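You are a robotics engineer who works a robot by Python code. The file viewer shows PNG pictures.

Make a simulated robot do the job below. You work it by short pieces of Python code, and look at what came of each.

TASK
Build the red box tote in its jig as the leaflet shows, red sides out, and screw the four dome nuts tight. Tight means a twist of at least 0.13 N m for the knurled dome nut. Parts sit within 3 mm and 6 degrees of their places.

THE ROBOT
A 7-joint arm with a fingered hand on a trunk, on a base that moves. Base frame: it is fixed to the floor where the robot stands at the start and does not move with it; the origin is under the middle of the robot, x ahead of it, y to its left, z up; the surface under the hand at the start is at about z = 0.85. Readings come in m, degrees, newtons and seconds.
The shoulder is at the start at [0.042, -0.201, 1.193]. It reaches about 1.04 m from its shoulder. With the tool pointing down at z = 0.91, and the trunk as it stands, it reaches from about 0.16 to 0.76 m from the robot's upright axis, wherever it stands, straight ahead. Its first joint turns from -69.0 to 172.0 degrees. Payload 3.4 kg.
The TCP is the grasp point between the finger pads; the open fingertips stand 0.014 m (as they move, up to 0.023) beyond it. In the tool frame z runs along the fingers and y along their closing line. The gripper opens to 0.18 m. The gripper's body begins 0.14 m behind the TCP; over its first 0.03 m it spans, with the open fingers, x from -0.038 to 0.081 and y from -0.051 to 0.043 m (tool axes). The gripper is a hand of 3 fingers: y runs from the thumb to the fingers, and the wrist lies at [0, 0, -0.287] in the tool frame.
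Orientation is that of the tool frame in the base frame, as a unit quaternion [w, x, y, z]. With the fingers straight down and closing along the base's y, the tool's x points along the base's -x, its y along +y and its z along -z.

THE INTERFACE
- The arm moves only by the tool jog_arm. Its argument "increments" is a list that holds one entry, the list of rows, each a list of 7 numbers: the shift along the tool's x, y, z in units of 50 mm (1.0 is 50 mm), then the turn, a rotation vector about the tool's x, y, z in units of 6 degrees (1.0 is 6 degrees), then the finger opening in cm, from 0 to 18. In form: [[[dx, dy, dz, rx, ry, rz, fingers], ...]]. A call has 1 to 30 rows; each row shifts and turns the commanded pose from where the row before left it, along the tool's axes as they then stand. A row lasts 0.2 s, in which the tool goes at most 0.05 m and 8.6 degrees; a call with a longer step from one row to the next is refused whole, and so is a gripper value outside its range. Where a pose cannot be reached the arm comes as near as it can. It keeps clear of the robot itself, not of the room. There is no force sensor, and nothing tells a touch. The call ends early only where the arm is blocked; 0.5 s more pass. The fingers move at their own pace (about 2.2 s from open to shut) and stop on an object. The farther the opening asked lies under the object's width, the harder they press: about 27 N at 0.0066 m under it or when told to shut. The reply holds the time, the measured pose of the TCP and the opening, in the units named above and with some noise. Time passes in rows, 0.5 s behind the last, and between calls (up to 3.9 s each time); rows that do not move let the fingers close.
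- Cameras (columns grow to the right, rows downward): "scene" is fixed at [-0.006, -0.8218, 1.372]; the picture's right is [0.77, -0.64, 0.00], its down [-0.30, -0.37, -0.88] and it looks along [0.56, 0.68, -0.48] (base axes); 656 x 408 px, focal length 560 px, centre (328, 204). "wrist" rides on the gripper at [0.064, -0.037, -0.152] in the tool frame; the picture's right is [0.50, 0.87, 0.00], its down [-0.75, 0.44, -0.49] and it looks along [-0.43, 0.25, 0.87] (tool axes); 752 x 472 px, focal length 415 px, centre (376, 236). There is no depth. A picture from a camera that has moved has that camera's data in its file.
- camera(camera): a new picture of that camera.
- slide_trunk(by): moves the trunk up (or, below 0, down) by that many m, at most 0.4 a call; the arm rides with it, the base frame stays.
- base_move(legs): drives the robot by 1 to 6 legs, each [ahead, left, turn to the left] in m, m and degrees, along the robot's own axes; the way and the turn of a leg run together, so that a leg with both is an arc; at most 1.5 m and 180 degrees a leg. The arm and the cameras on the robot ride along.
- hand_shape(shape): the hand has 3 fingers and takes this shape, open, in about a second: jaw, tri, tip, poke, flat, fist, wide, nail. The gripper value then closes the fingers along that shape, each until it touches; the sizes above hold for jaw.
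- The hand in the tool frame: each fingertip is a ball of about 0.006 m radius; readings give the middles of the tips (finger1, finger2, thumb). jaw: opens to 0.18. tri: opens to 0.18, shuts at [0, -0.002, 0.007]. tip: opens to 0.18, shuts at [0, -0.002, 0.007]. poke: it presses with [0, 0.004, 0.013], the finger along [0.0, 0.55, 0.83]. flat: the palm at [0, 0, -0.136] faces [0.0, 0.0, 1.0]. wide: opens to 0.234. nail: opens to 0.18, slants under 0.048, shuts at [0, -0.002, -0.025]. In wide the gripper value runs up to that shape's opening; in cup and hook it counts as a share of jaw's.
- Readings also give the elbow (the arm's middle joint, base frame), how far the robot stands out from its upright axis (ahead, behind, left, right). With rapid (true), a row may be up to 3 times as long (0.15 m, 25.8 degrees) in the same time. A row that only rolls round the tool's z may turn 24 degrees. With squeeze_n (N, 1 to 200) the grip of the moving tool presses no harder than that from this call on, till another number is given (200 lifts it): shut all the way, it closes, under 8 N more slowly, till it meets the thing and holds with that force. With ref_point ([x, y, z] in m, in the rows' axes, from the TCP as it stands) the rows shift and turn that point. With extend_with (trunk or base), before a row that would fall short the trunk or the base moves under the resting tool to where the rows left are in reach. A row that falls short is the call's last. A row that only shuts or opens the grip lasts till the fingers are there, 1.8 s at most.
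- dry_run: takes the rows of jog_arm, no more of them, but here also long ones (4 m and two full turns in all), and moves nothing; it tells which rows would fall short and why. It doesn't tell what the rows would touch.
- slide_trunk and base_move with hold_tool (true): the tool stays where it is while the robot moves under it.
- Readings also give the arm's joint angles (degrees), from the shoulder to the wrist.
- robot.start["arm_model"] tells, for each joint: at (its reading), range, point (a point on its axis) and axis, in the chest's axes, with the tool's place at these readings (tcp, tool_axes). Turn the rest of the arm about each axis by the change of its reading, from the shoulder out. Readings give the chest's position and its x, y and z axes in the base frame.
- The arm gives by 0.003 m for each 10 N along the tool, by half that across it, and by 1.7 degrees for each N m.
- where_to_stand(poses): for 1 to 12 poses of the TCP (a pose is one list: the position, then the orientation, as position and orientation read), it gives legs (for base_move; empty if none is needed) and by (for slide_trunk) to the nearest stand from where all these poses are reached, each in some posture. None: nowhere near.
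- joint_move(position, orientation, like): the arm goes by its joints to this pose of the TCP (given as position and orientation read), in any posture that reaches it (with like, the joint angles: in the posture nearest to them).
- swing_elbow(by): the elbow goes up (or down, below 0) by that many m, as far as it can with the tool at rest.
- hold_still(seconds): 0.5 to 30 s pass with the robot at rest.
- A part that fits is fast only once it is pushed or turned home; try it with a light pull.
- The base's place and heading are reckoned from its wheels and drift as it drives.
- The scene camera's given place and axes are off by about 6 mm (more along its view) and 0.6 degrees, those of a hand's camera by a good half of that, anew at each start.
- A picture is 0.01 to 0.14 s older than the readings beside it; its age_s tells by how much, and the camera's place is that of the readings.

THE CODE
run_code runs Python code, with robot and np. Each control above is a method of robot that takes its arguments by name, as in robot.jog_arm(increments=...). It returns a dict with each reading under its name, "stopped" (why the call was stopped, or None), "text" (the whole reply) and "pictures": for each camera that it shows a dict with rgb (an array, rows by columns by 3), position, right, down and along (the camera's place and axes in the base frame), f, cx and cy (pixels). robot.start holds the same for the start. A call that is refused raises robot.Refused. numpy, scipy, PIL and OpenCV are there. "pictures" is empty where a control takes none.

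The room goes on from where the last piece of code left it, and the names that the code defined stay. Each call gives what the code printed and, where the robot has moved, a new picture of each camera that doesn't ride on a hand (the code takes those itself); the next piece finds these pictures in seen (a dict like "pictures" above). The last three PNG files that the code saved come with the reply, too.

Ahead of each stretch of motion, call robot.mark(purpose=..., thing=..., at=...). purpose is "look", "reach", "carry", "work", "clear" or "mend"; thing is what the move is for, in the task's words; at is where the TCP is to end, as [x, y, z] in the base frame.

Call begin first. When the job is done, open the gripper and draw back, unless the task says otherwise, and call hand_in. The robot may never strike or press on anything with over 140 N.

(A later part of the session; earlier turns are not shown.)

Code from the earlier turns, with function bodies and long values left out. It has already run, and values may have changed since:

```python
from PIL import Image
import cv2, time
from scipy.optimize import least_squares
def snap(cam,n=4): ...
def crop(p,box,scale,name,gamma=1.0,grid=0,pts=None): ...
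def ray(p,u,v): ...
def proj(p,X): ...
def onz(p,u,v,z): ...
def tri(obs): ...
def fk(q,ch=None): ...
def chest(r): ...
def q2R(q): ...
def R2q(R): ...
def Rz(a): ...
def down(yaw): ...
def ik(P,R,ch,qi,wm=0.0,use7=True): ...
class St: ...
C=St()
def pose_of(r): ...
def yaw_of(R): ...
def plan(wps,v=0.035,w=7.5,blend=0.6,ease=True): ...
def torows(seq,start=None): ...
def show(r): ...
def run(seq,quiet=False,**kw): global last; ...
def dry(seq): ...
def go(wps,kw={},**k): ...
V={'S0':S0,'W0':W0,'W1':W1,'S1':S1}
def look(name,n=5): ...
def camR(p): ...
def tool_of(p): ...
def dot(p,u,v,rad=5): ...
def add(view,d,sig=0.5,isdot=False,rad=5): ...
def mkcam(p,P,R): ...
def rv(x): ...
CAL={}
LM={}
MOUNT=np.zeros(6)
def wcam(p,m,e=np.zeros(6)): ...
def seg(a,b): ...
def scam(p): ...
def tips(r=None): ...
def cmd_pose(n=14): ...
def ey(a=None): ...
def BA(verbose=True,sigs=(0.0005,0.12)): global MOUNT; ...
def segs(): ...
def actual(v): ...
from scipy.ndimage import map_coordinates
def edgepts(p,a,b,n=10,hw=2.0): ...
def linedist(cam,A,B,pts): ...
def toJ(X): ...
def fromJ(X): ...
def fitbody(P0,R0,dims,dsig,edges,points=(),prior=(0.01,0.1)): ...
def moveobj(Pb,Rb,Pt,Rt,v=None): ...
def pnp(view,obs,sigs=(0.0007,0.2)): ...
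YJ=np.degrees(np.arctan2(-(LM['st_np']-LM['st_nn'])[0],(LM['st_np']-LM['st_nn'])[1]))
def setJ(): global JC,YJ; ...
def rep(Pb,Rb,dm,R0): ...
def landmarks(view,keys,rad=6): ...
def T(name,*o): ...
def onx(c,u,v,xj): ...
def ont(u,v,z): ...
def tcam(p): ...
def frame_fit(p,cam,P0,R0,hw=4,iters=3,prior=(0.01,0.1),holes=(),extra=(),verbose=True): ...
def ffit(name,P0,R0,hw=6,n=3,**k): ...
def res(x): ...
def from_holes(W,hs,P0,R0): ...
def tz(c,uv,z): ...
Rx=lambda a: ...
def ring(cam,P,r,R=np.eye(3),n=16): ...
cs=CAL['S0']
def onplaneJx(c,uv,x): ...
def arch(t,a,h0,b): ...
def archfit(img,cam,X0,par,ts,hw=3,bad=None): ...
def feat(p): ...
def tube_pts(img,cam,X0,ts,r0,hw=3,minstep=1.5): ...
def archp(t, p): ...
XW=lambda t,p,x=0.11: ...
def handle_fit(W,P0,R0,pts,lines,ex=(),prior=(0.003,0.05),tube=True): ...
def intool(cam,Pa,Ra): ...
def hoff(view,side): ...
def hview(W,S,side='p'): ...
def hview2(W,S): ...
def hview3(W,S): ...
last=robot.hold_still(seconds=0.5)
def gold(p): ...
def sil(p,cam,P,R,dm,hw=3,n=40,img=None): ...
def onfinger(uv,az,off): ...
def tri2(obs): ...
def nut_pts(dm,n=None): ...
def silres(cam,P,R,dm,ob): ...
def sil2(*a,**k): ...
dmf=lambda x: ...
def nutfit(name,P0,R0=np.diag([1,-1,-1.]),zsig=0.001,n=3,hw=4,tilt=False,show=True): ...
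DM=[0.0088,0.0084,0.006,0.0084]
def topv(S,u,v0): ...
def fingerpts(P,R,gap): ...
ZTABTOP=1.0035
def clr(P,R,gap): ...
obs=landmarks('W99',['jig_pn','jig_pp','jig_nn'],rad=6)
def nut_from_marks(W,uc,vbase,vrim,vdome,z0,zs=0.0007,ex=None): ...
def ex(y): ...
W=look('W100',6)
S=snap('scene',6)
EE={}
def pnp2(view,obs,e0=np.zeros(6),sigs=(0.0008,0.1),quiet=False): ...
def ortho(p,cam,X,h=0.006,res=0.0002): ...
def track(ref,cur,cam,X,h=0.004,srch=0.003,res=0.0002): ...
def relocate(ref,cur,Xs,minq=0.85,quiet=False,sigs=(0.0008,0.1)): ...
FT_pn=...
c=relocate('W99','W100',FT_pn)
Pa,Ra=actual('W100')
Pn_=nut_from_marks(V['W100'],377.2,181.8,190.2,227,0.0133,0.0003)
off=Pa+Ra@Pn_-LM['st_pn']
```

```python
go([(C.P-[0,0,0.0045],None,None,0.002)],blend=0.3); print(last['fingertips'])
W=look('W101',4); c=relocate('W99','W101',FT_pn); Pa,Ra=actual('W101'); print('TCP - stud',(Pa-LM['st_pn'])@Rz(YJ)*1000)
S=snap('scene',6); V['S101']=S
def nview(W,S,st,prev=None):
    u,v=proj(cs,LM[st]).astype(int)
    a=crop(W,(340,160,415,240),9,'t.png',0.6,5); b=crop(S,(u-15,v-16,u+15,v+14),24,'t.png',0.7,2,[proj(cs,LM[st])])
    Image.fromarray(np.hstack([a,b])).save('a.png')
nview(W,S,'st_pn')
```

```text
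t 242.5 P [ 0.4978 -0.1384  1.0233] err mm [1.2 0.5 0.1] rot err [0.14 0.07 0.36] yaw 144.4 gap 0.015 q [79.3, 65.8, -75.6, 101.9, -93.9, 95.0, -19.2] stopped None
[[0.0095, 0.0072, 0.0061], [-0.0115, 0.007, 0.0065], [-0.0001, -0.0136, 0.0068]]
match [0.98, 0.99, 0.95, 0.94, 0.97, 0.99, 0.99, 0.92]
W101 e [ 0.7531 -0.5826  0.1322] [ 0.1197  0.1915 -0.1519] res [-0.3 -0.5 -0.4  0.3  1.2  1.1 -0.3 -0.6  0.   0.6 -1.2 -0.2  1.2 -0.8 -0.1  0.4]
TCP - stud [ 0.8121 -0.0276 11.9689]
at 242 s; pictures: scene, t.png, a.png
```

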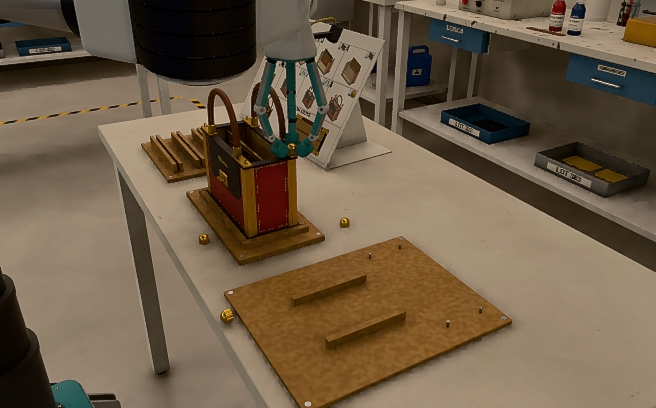

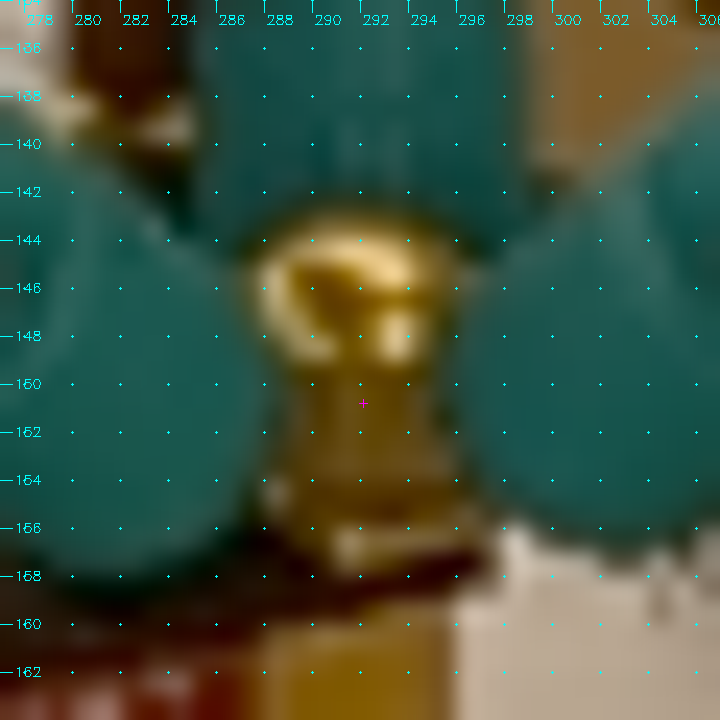

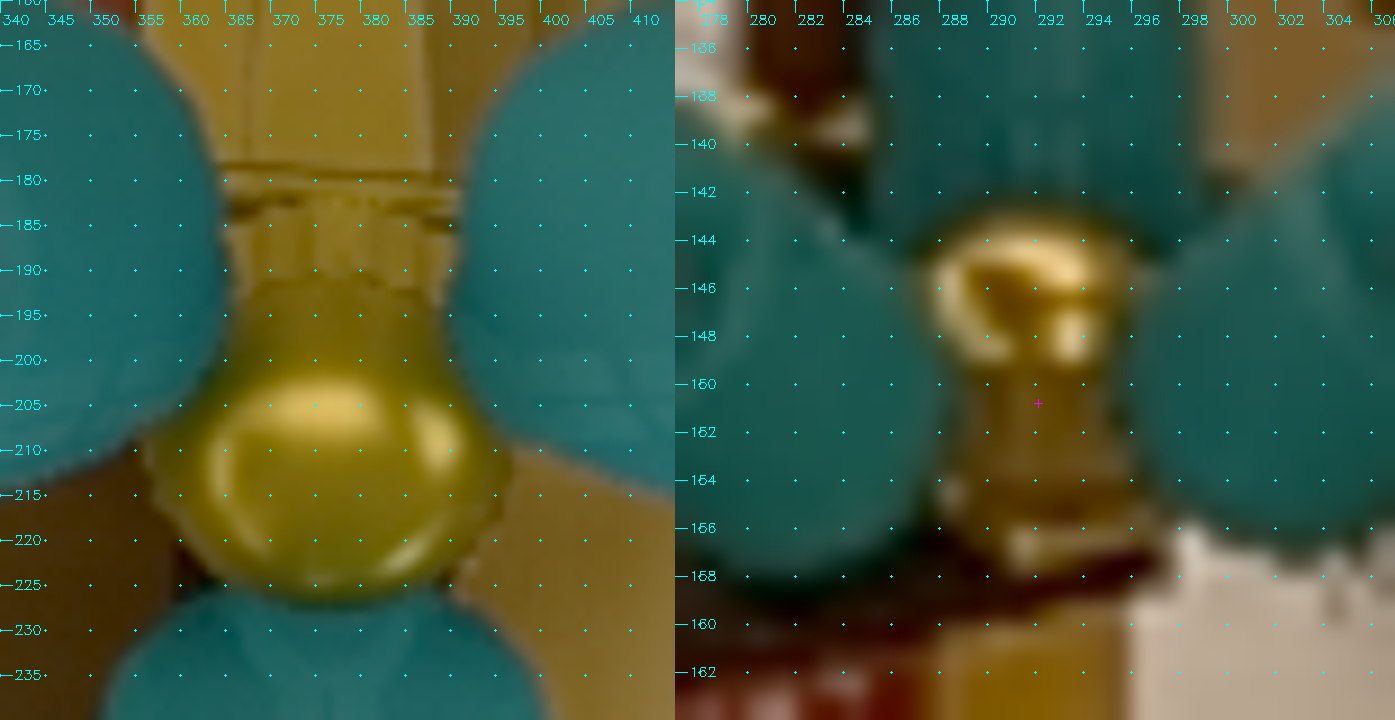

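```python
print(list(V.keys())[-12:])
W=V['W101']
crop(W,(0,0,752,472),1.6,'b.png',0.7)
S=snap('scene',4)
crop(S,(0,0,656,408),2,'c.png',0.8)
nview(W,S,'st_pn')
print(FT_pn)
import glob; print(glob.glob('*.png'))
```

```text
['S94', 'W95', 'W96', 'S96', 'W97', 'W98', 'W99', 'S99', 'W100', 'S100', 'W101', 'S101']
[array([ 0.5195, -0.1774,  0.861 ]), array([0.5655, 0.081 , 0.861 ]), array([ 0.5101, -0.0965,  1.0035]), array([ 0.4306, -0.0817,  1.0035]), array([ 0.4197, -0.0791,  1.0035]), array([0.529 , 0.0059, 1.0035]), array([0.5157, 0.0097, 1.0035]), array([ 0.3179, -0.2197,  0.8592])]
['s0.png', 't.png', 'a.png', 'c.png', 'w0.png', 's0l.png', 'b.png']
at 242 s; pictures: c.png, t.png, a.png
```

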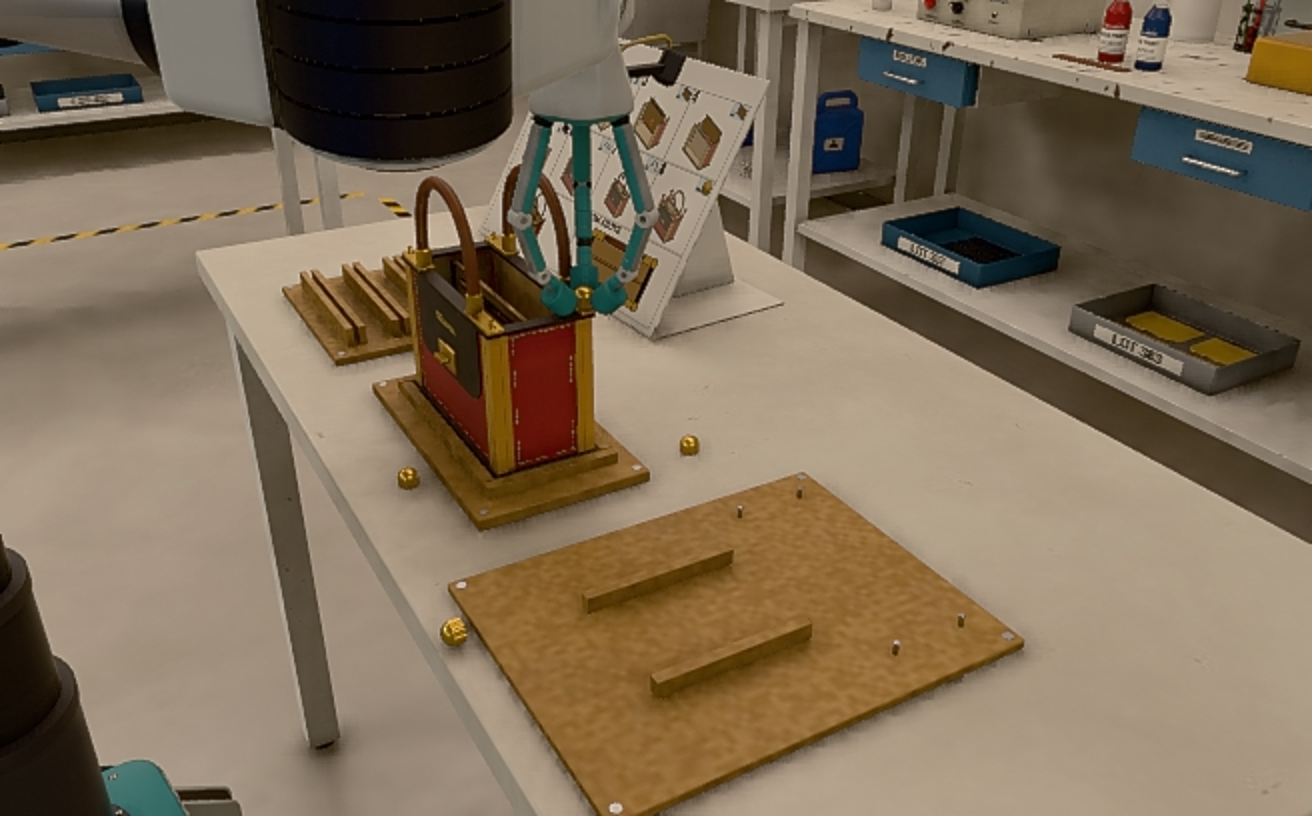

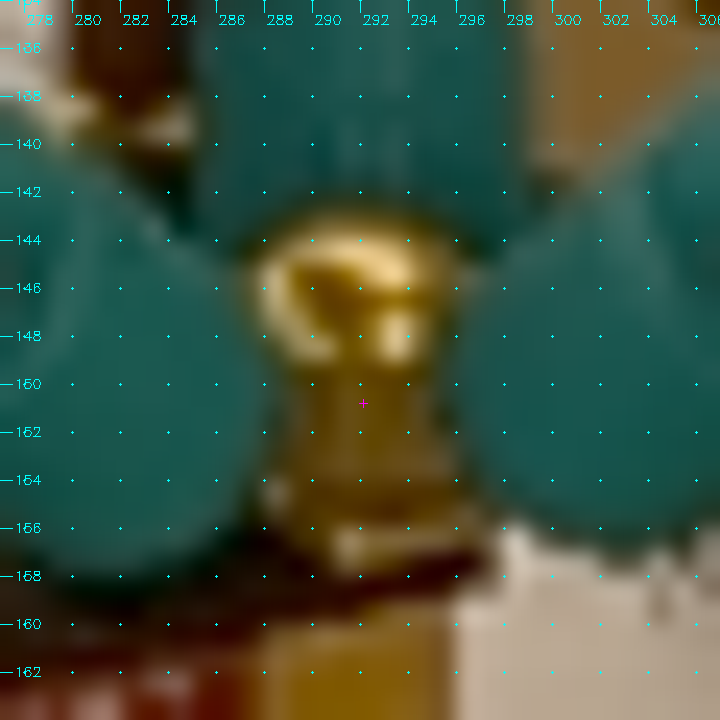

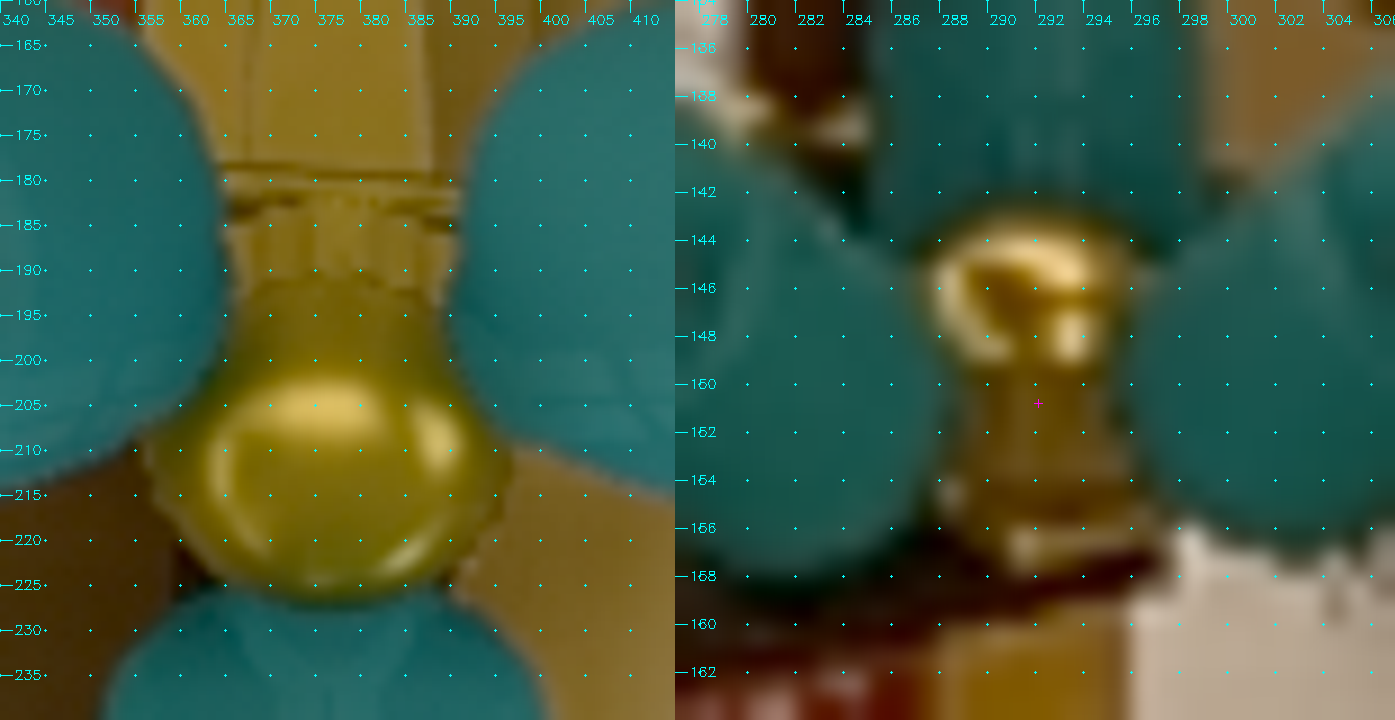

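```python
print([round(clr(C.P,down(a),1.5),1) for a in range(160,55,-10)])
robot.mark(purpose='work',thing='dome nut',at=[float(x) for x in C.P-[0,0,0.0012]])
P0=C.P.copy()
go([(P0-[0,0,0.0012],down(76),0)],w=14,blend=0.5,kw=dict(squeeze_n=8))
W=look('W102',4); S=V['S102']=snap('scene',4)
print(last['fingertips'])
nview(W,S,'st_pn'); crop(W,(0,0,752,472),1.6,'b.png',0.7)
```

```text
[np.float64(2.0), np.float64(8.2), np.float64(13.9), np.float64(19.1), np.float64(23.6), np.float64(26.6), np.float64(22.9), np.float64(18.2), np.float64(12.9), np.float64(7.1), np.float64(0.8)]
t 244.2 P [ 0.498  -0.1385  1.0231] err mm [1.4 0.4 1.1] rot err [-0.16  0.02  0.19] yaw 76.2 gap 0.016 q [78.6, 65.9, -74.8, 102.0, -94.3, 95.1, 48.9] stopped None
[[0.0109, 0.0064, 0.0063], [-0.012, 0.0064, 0.0061], [0.0003, -0.0123, 0.0071]]
at 244 s; pictures: scene, t.png, a.png, b.png
```

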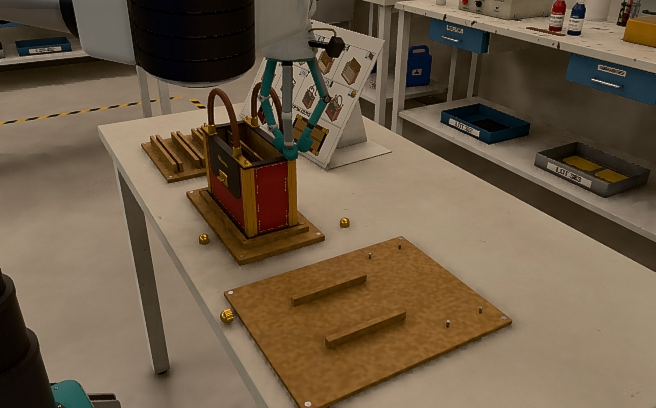

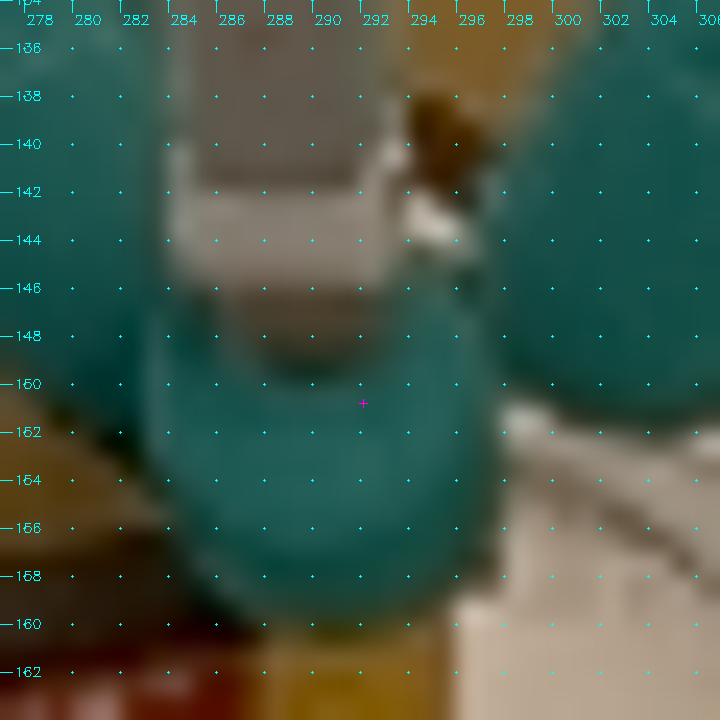

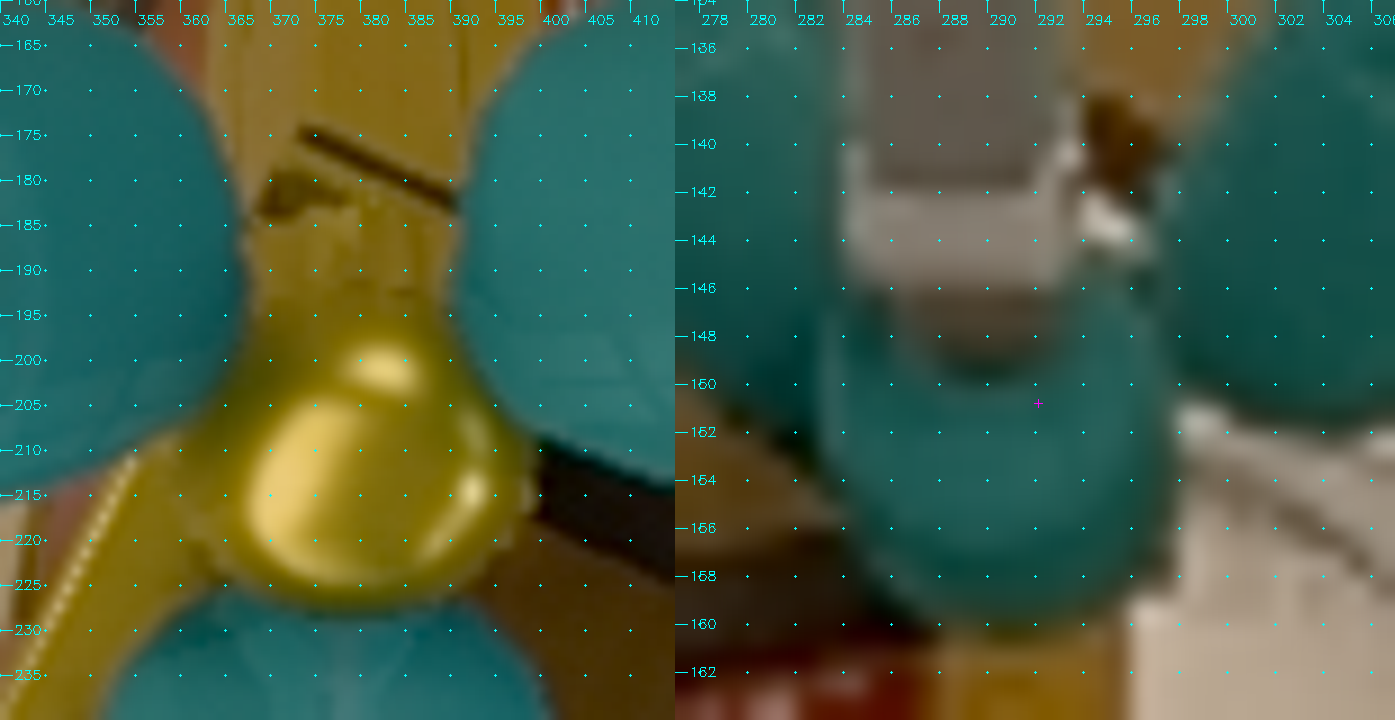

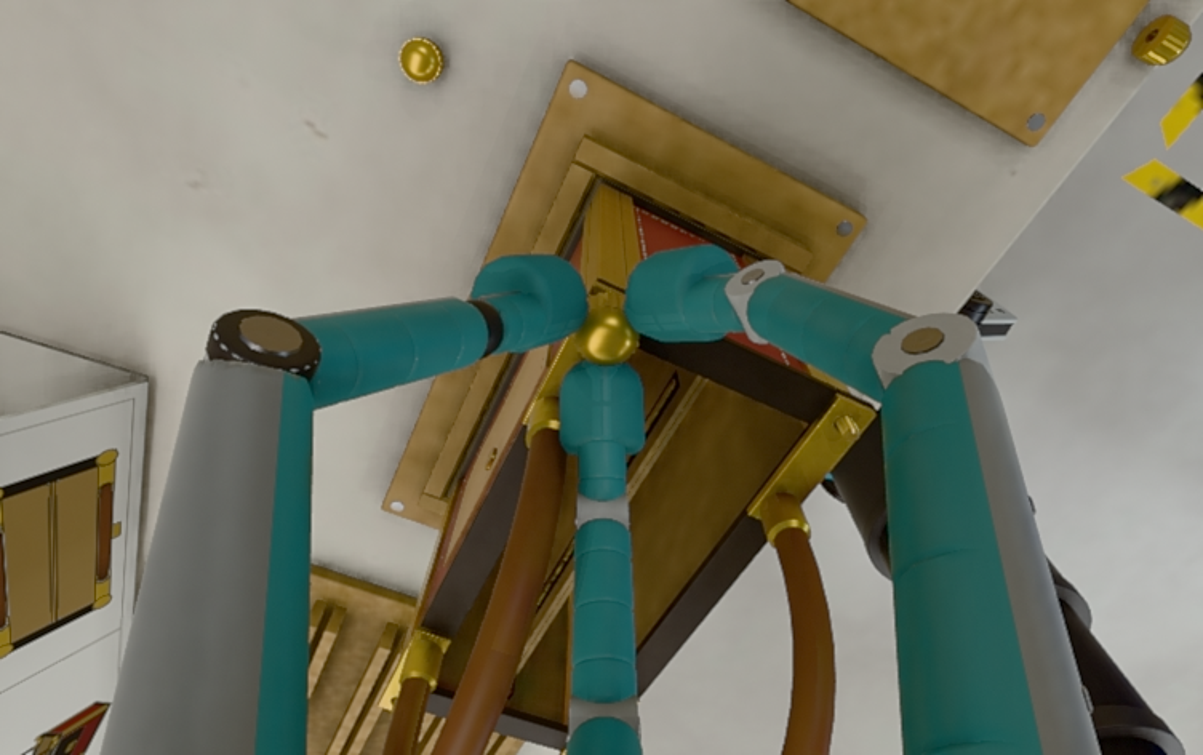

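```python
def roll(a,b,P,g,prof=(1/6,1/2,5/6,1)):
    return [(P.copy(),down(a+(b-a)*f),g) for f in prof]
P=C.P.copy()
run([(P,down(76),2.4)]+roll(76,144,P,2.4))
W=look('W103',5); S=V['S103']=snap('scene',5)
print(last['fingertips'])
nview(W,S,'st_pn')
```

```text
t 246.5 P [ 0.4978 -0.1383  1.0222] err mm [1.2 0.6 0.2] rot err [-0.04 -0.11 -0.  ] yaw 144.0 gap 0.025 q [78.3, 65.9, -75.0, 102.1, -94.5, 94.7, -18.9] stopped None
[[0.0163, 0.0093, 0.0065], [-0.0148, 0.0086, 0.0072], [-0.0001, -0.0189, 0.0069]]
at 246 s; pictures: scene, t.png, a.png
```

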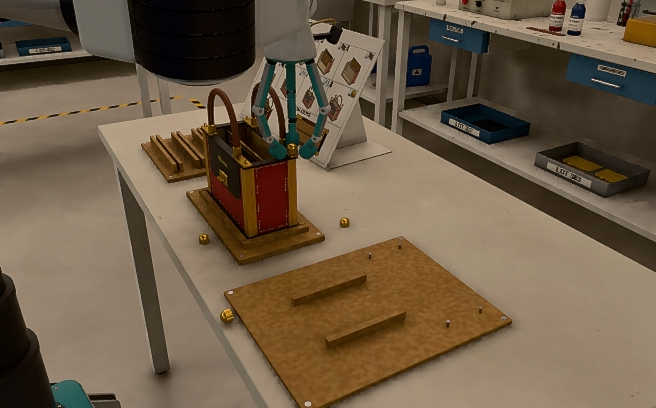

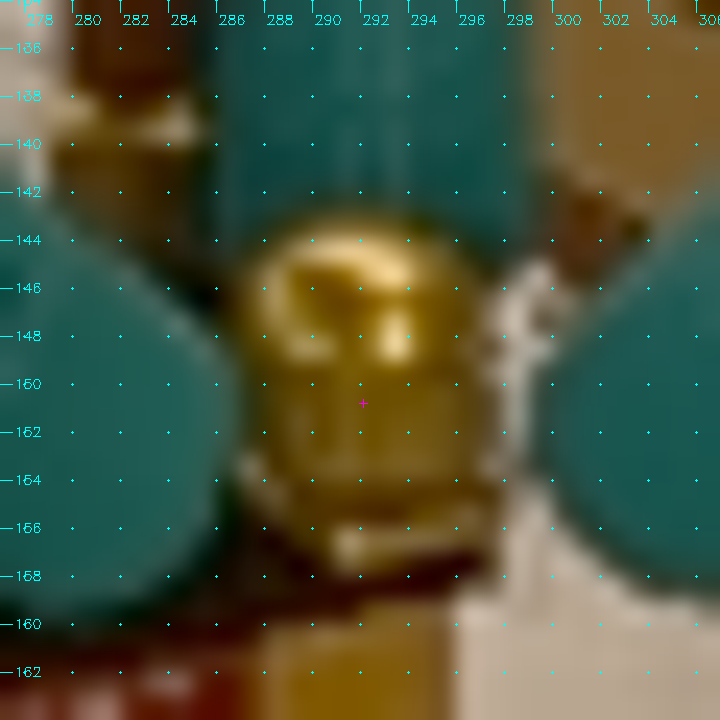

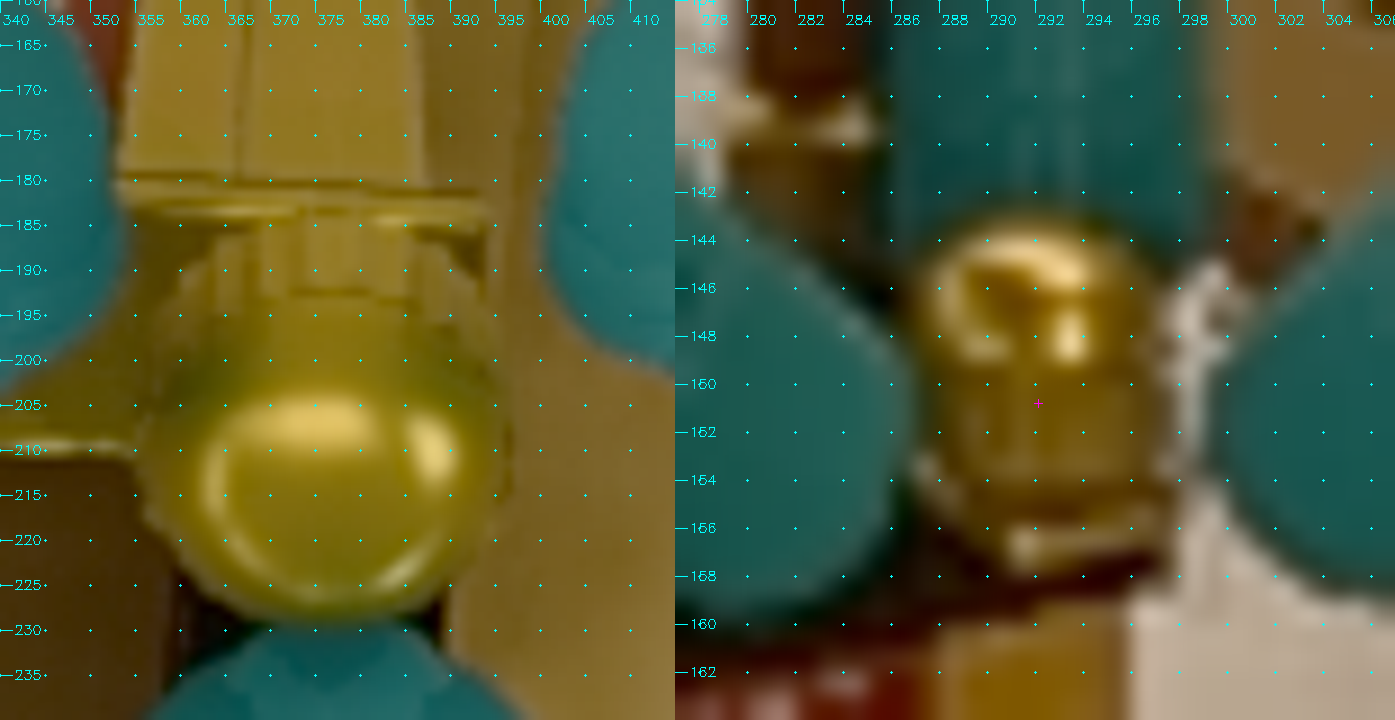

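```python
from scipy.ndimage import map_coordinates, gaussian_filter
def shift(A,B,box,d0=(0,0),sg=0.5):
    a=gaussian_filter(A['rgb'].sum(2),sg); b=gaussian_filter(B['rgb'].sum(2),sg)
    yy,xx=np.mgrid[box[1]:box[3],box[0]:box[2]]; t=a[yy,xx].ravel(); t=(t-t.mean())/t.std()
    def f(d):
        s=map_coordinates(b,[yy+d[1],xx+d[0]],order=3,mode='nearest',prefilter=True).ravel(); return (s-s.mean())/s.std()-t
    best=min([(np.sum(f(np.array(d0)+[0,k])**2),k) for k in (-2,-1,0,1,2,3,4)])
    s=least_squares(f,np.array(d0,float)+[0,best[1]+0.01],diff_step=None,max_nfev=12); return s.x,1-np.mean(s.fun**2)/2
print(shift(V['S101'],V['S103'],(288,143,296,150)))
print((proj(cs,LM['st_pn']-[0,0,0.001])-proj(cs,LM['st_pn'])))
def strokes(n,hi,lo,adv,press=0.0007,gopen=2.4,dz0=0,end_open=True,prof=(1/6,1/2,5/6,1)):
    """hand is open at hi; n strokes, following the nut down by adv each"""
    P=C.P.copy(); seq=[]
    for i in range(n):
        seq.append((P.copy(),down(hi),0))
        for f in prof: seq.append((P-[0,0,f*(press+adv)],down(hi+(lo-hi)*f),0))
        P=P-[0,0,press+adv]
        if i==n-1 and not end_open: break
        seq.append((P.copy(),down(lo),gopen))
        dz=press-(dz0 if i==0 else 0)
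        for f in prof: seq.append((P+[0,0,f*dz],down(lo+(hi-lo)*f),gopen))
        P=P+[0,0,dz]
    return seq
run(strokes(3,144,76,0.0002,dz0=0.0012),rapid=True,squeeze_n=8)
W=look('W104',5); S=V['S104']=snap('scene',5)
print(last['fingertips'])
print(shift(V['S103'],V['S104'],(288,143,296,150)))
print('dome',shift(V['W103'],W,(360,202,392,228)),'tab',shift(V['W103'],W,(354,174,392,184)))
nview(W,S,'st_pn')
```

```text
(array([-0.006 ,  0.1017]), np.float64(0.977388877137036))
[0.0153 0.5625]
t 257.5 P [ 0.4974 -0.1373  1.0196] err mm [ 0.8  1.6 -0.6] rot err [ 0.04 -0.25  0.25] yaw 144.3 gap 0.0255 q [80.6, 66.1, -77.4, 102.1, -93.6, 94.0, -19.0] stopped None
[[0.0163, 0.0093, 0.0065], [-0.0159, 0.0089, 0.0065], [0.0, -0.0179, 0.0072]]
(array([-0.325 , -0.1466]), np.float64(0.9670908527883346))
dome (array([-3.4144,  1.3055]), np.float64(0.9950201231908293)) tab (array([-2.7396,  2.79  ]), np.float64(0.38979271656575354))
at 258 s; pictures: scene, t.png, a.png
```

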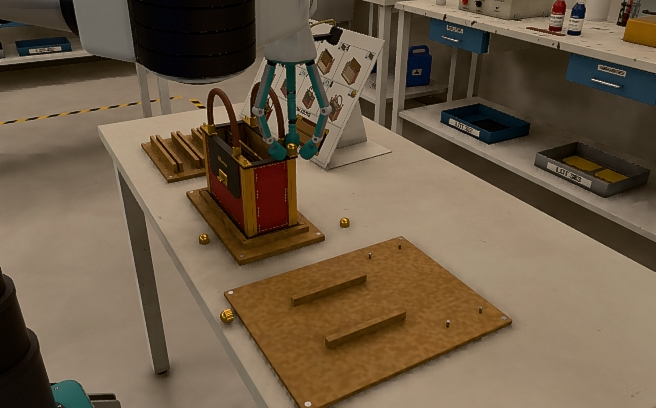

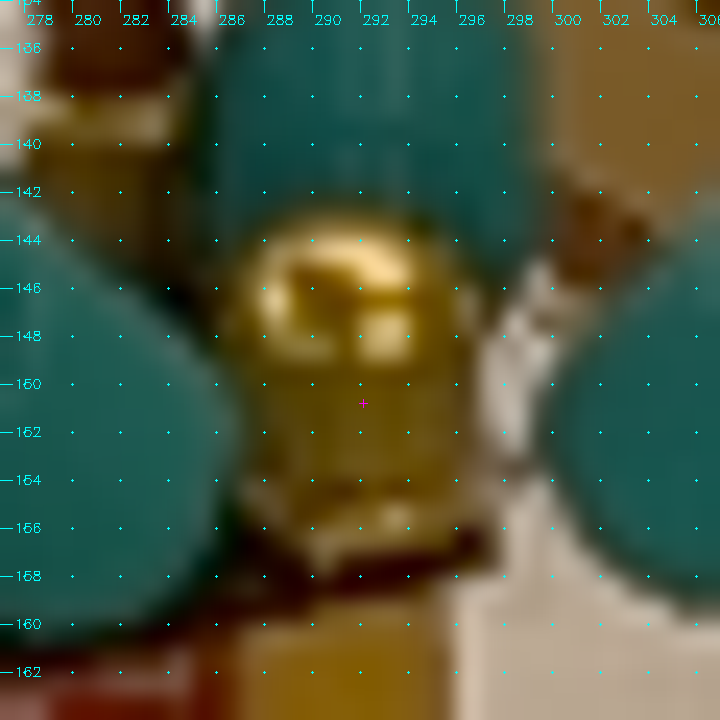

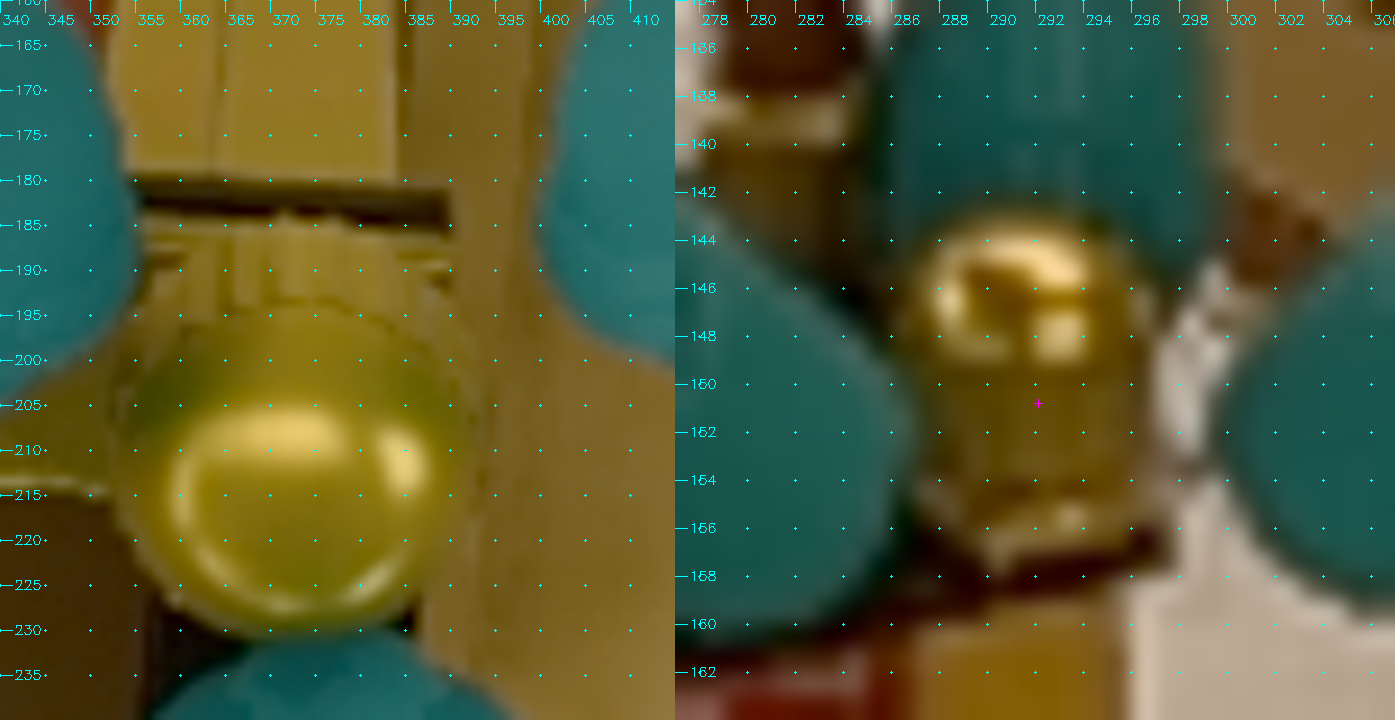

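```python
a=crop(V['S103'],(195,80,325,260),5.5,'t.png',0.7,10); b=crop(V['S104'],(195,80,325,260),5.5,'t.png',0.7,10)
Image.fromarray(np.hstack([a,b])).save('a.png')
a=crop(V['W103'],(200,60,560,420),2.2,'t.png',0.7,20); b=crop(V['W104'],(200,60,560,420),2.2,'t.png',0.7,20)
Image.fromarray(np.hstack([a,b])).save('b.png')
for nm,bx in dict(post_pn_low=(284,205,302,230),post_pn_hi=(284,162,300,180),nn_top=(236,150,256,172),nn_low=(240,222,260,240),np_top=(200,120,218,140),clasp=(216,168,230,188),hf_top=(208,86,226,98),jig=(312,228,328,244),hb=(250,84,262,110)).items():
    print(nm,shift(V['S103'],V['S104'],bx))
```

```text
post_pn_low (array([-0.1002, -0.093 ]), np.float64(0.9817452600929988))
post_pn_hi (array([-0.2355,  5.9005]), np.float64(0.9924709494899857))
nn_top (array([-0.3156, -0.2882]), np.float64(0.9742350776818578))
nn_low (array([-0.1765, -0.1216]), np.float64(0.9629092838002746))
np_top (array([-0.4401, -0.1489]), np.float64(0.9823846716518988))
clasp (array([-0.3507, -0.3705]), np.float64(0.9536750332510678))
hf_top (array([-0.4293, -0.2053]), np.float64(0.9946724318360194))
jig (array([-0.0122,  0.0025]), np.float64(0.9994370594474357))
hb (array([-0.7543,  0.6275]), np.float64(0.931890742484104))
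at 258 s; pictures: a.png, t.png, b.png
```

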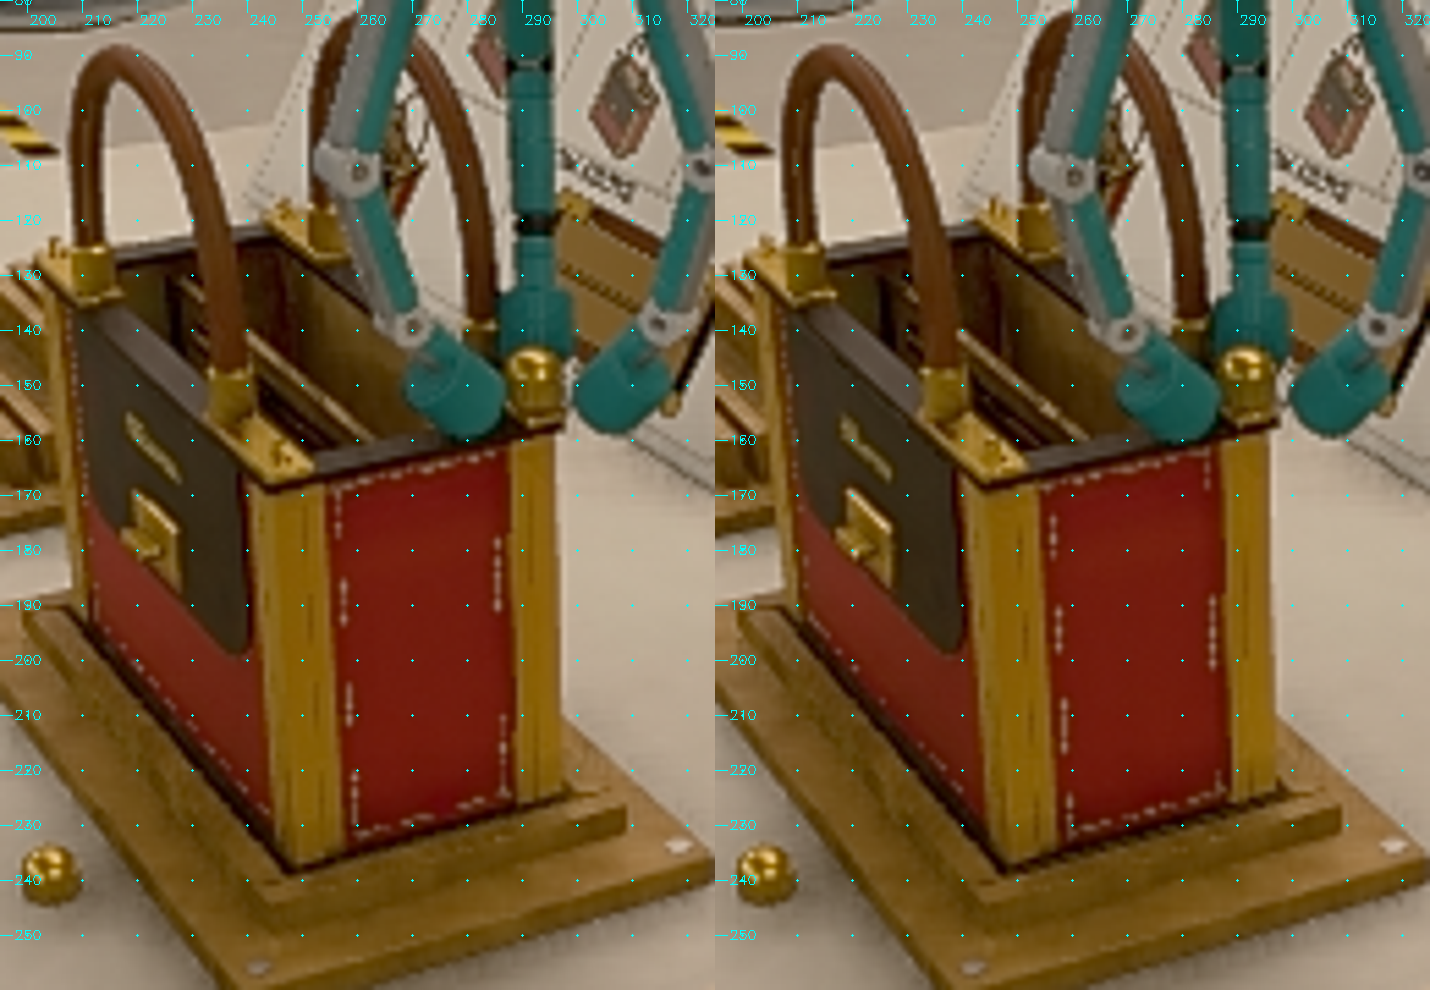

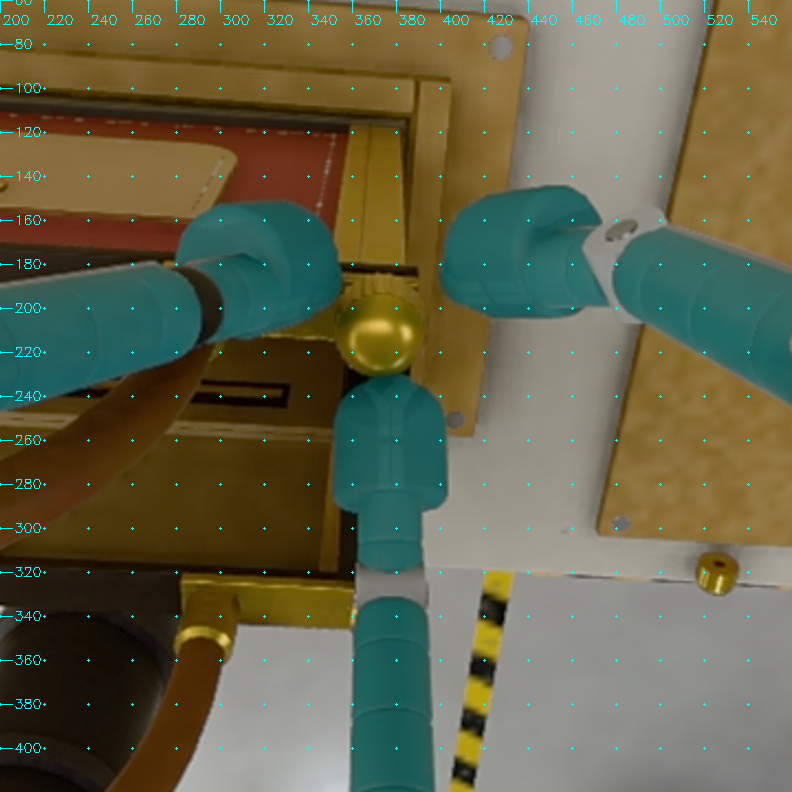

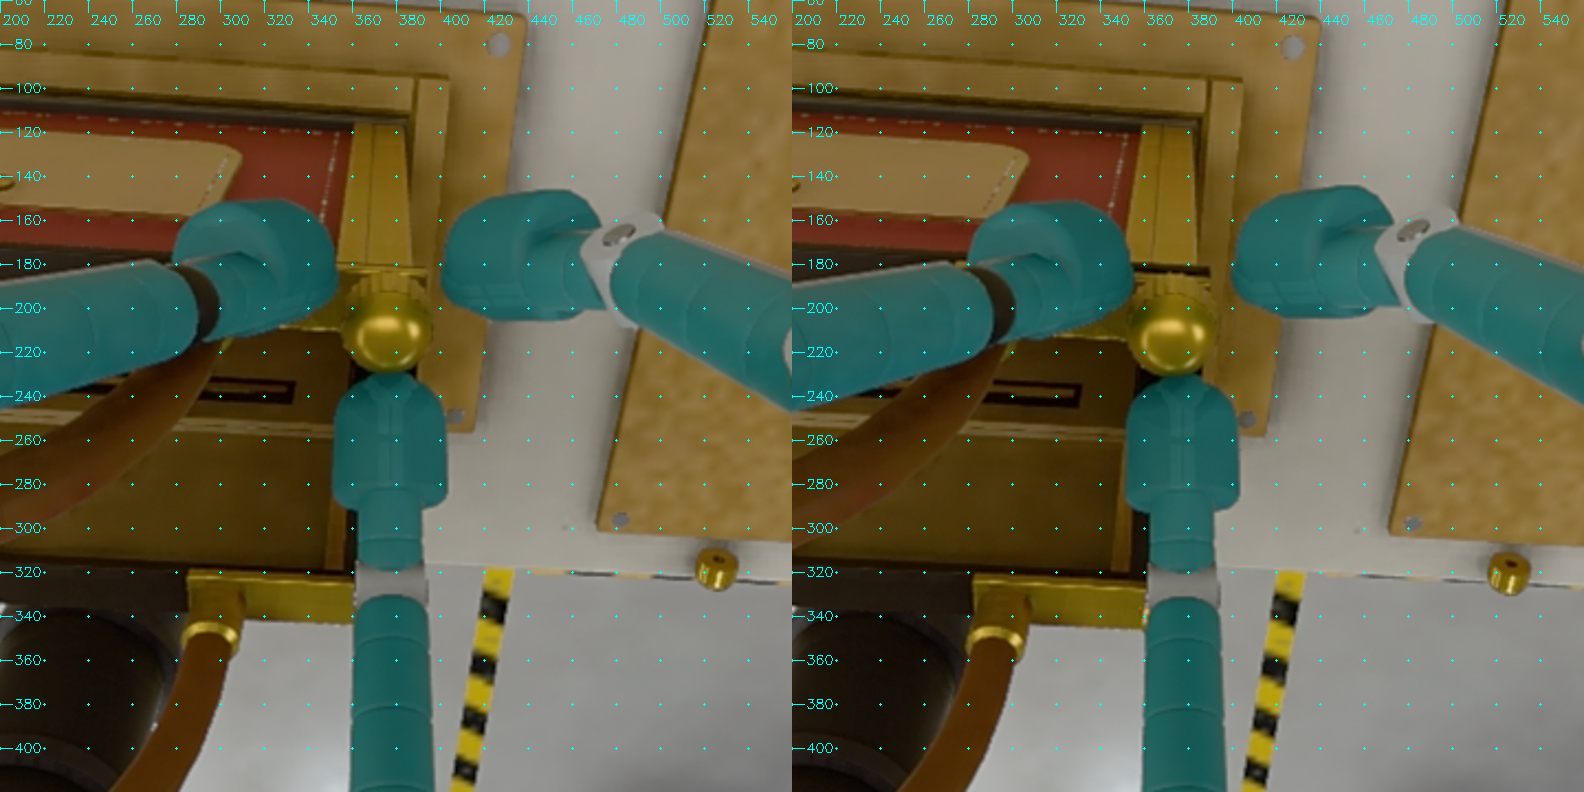

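```python
print(list(LM.keys())); print([k for k in EE][-6:])
a=crop(V['W103'],(0,0,752,472),1.0,'t.png',0.7); b=crop(V['W104'],(0,0,752,472),1.0,'t.png',0.7)
Image.fromarray(np.hstack([a,b])).save('b.png')
a=crop(V['W103'],(335,150,415,240),9,'t.png',0.6,5); b=crop(V['W104'],(335,150,415,240),9,'t.png',0.6,5)
Image.fromarray(np.hstack([a,b])).save('a.png')
for nm in ['W101','W103','W104']:
    g=V[nm]['rgb'].sum(2)
    print(nm, np.round(g[174:190,358:362].mean(1)).astype(int), np.round(g[174:190,383:387].mean(1)).astype(int))
```

```text
['A0', 'A1', 'B0', 'B1', 'D0', 'D1', 'F0', 'F1', 'K0', 'K1', 'board_nn', 'board_np', 'board_pn', 'board_pp', 'jig_nn', 'jig_np', 'jig_pn', 'jig_pp', 'rack_nn', 'rack_np', 'rack_pn', 'railA', 'st_nn', 'st_np', 'st_pn', 'st_pp', 'rack_pp', 'fh_nn', 'fh_np', 'fh_pn', 'fh_pp', 'p1n', 'p1p', 'p2n', 'p2p']
['W99', 'W100', 'W101']
W101 [ 96  96  98 100  99 101 101 102 103 103 104 104 105 103 103 102] [172 170 170 175 171 107 148 167 117 101 141 147 146 144 144 144]
W103 [174 172 170 176 174 106 154 174 118 135  85  67  68  67  67  80] [188 187 187 188 191 194 172 119 188 203 260 171 162 176 174 166]
W104 [176 173 173 182 189  93  36  28   8  23  95 149 120 147 103 106] [131 136 136 136 137 142 121  51  32  18  14  55 144 152 132 164]
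at 258 s; pictures: b.png, t.png, a.png
```

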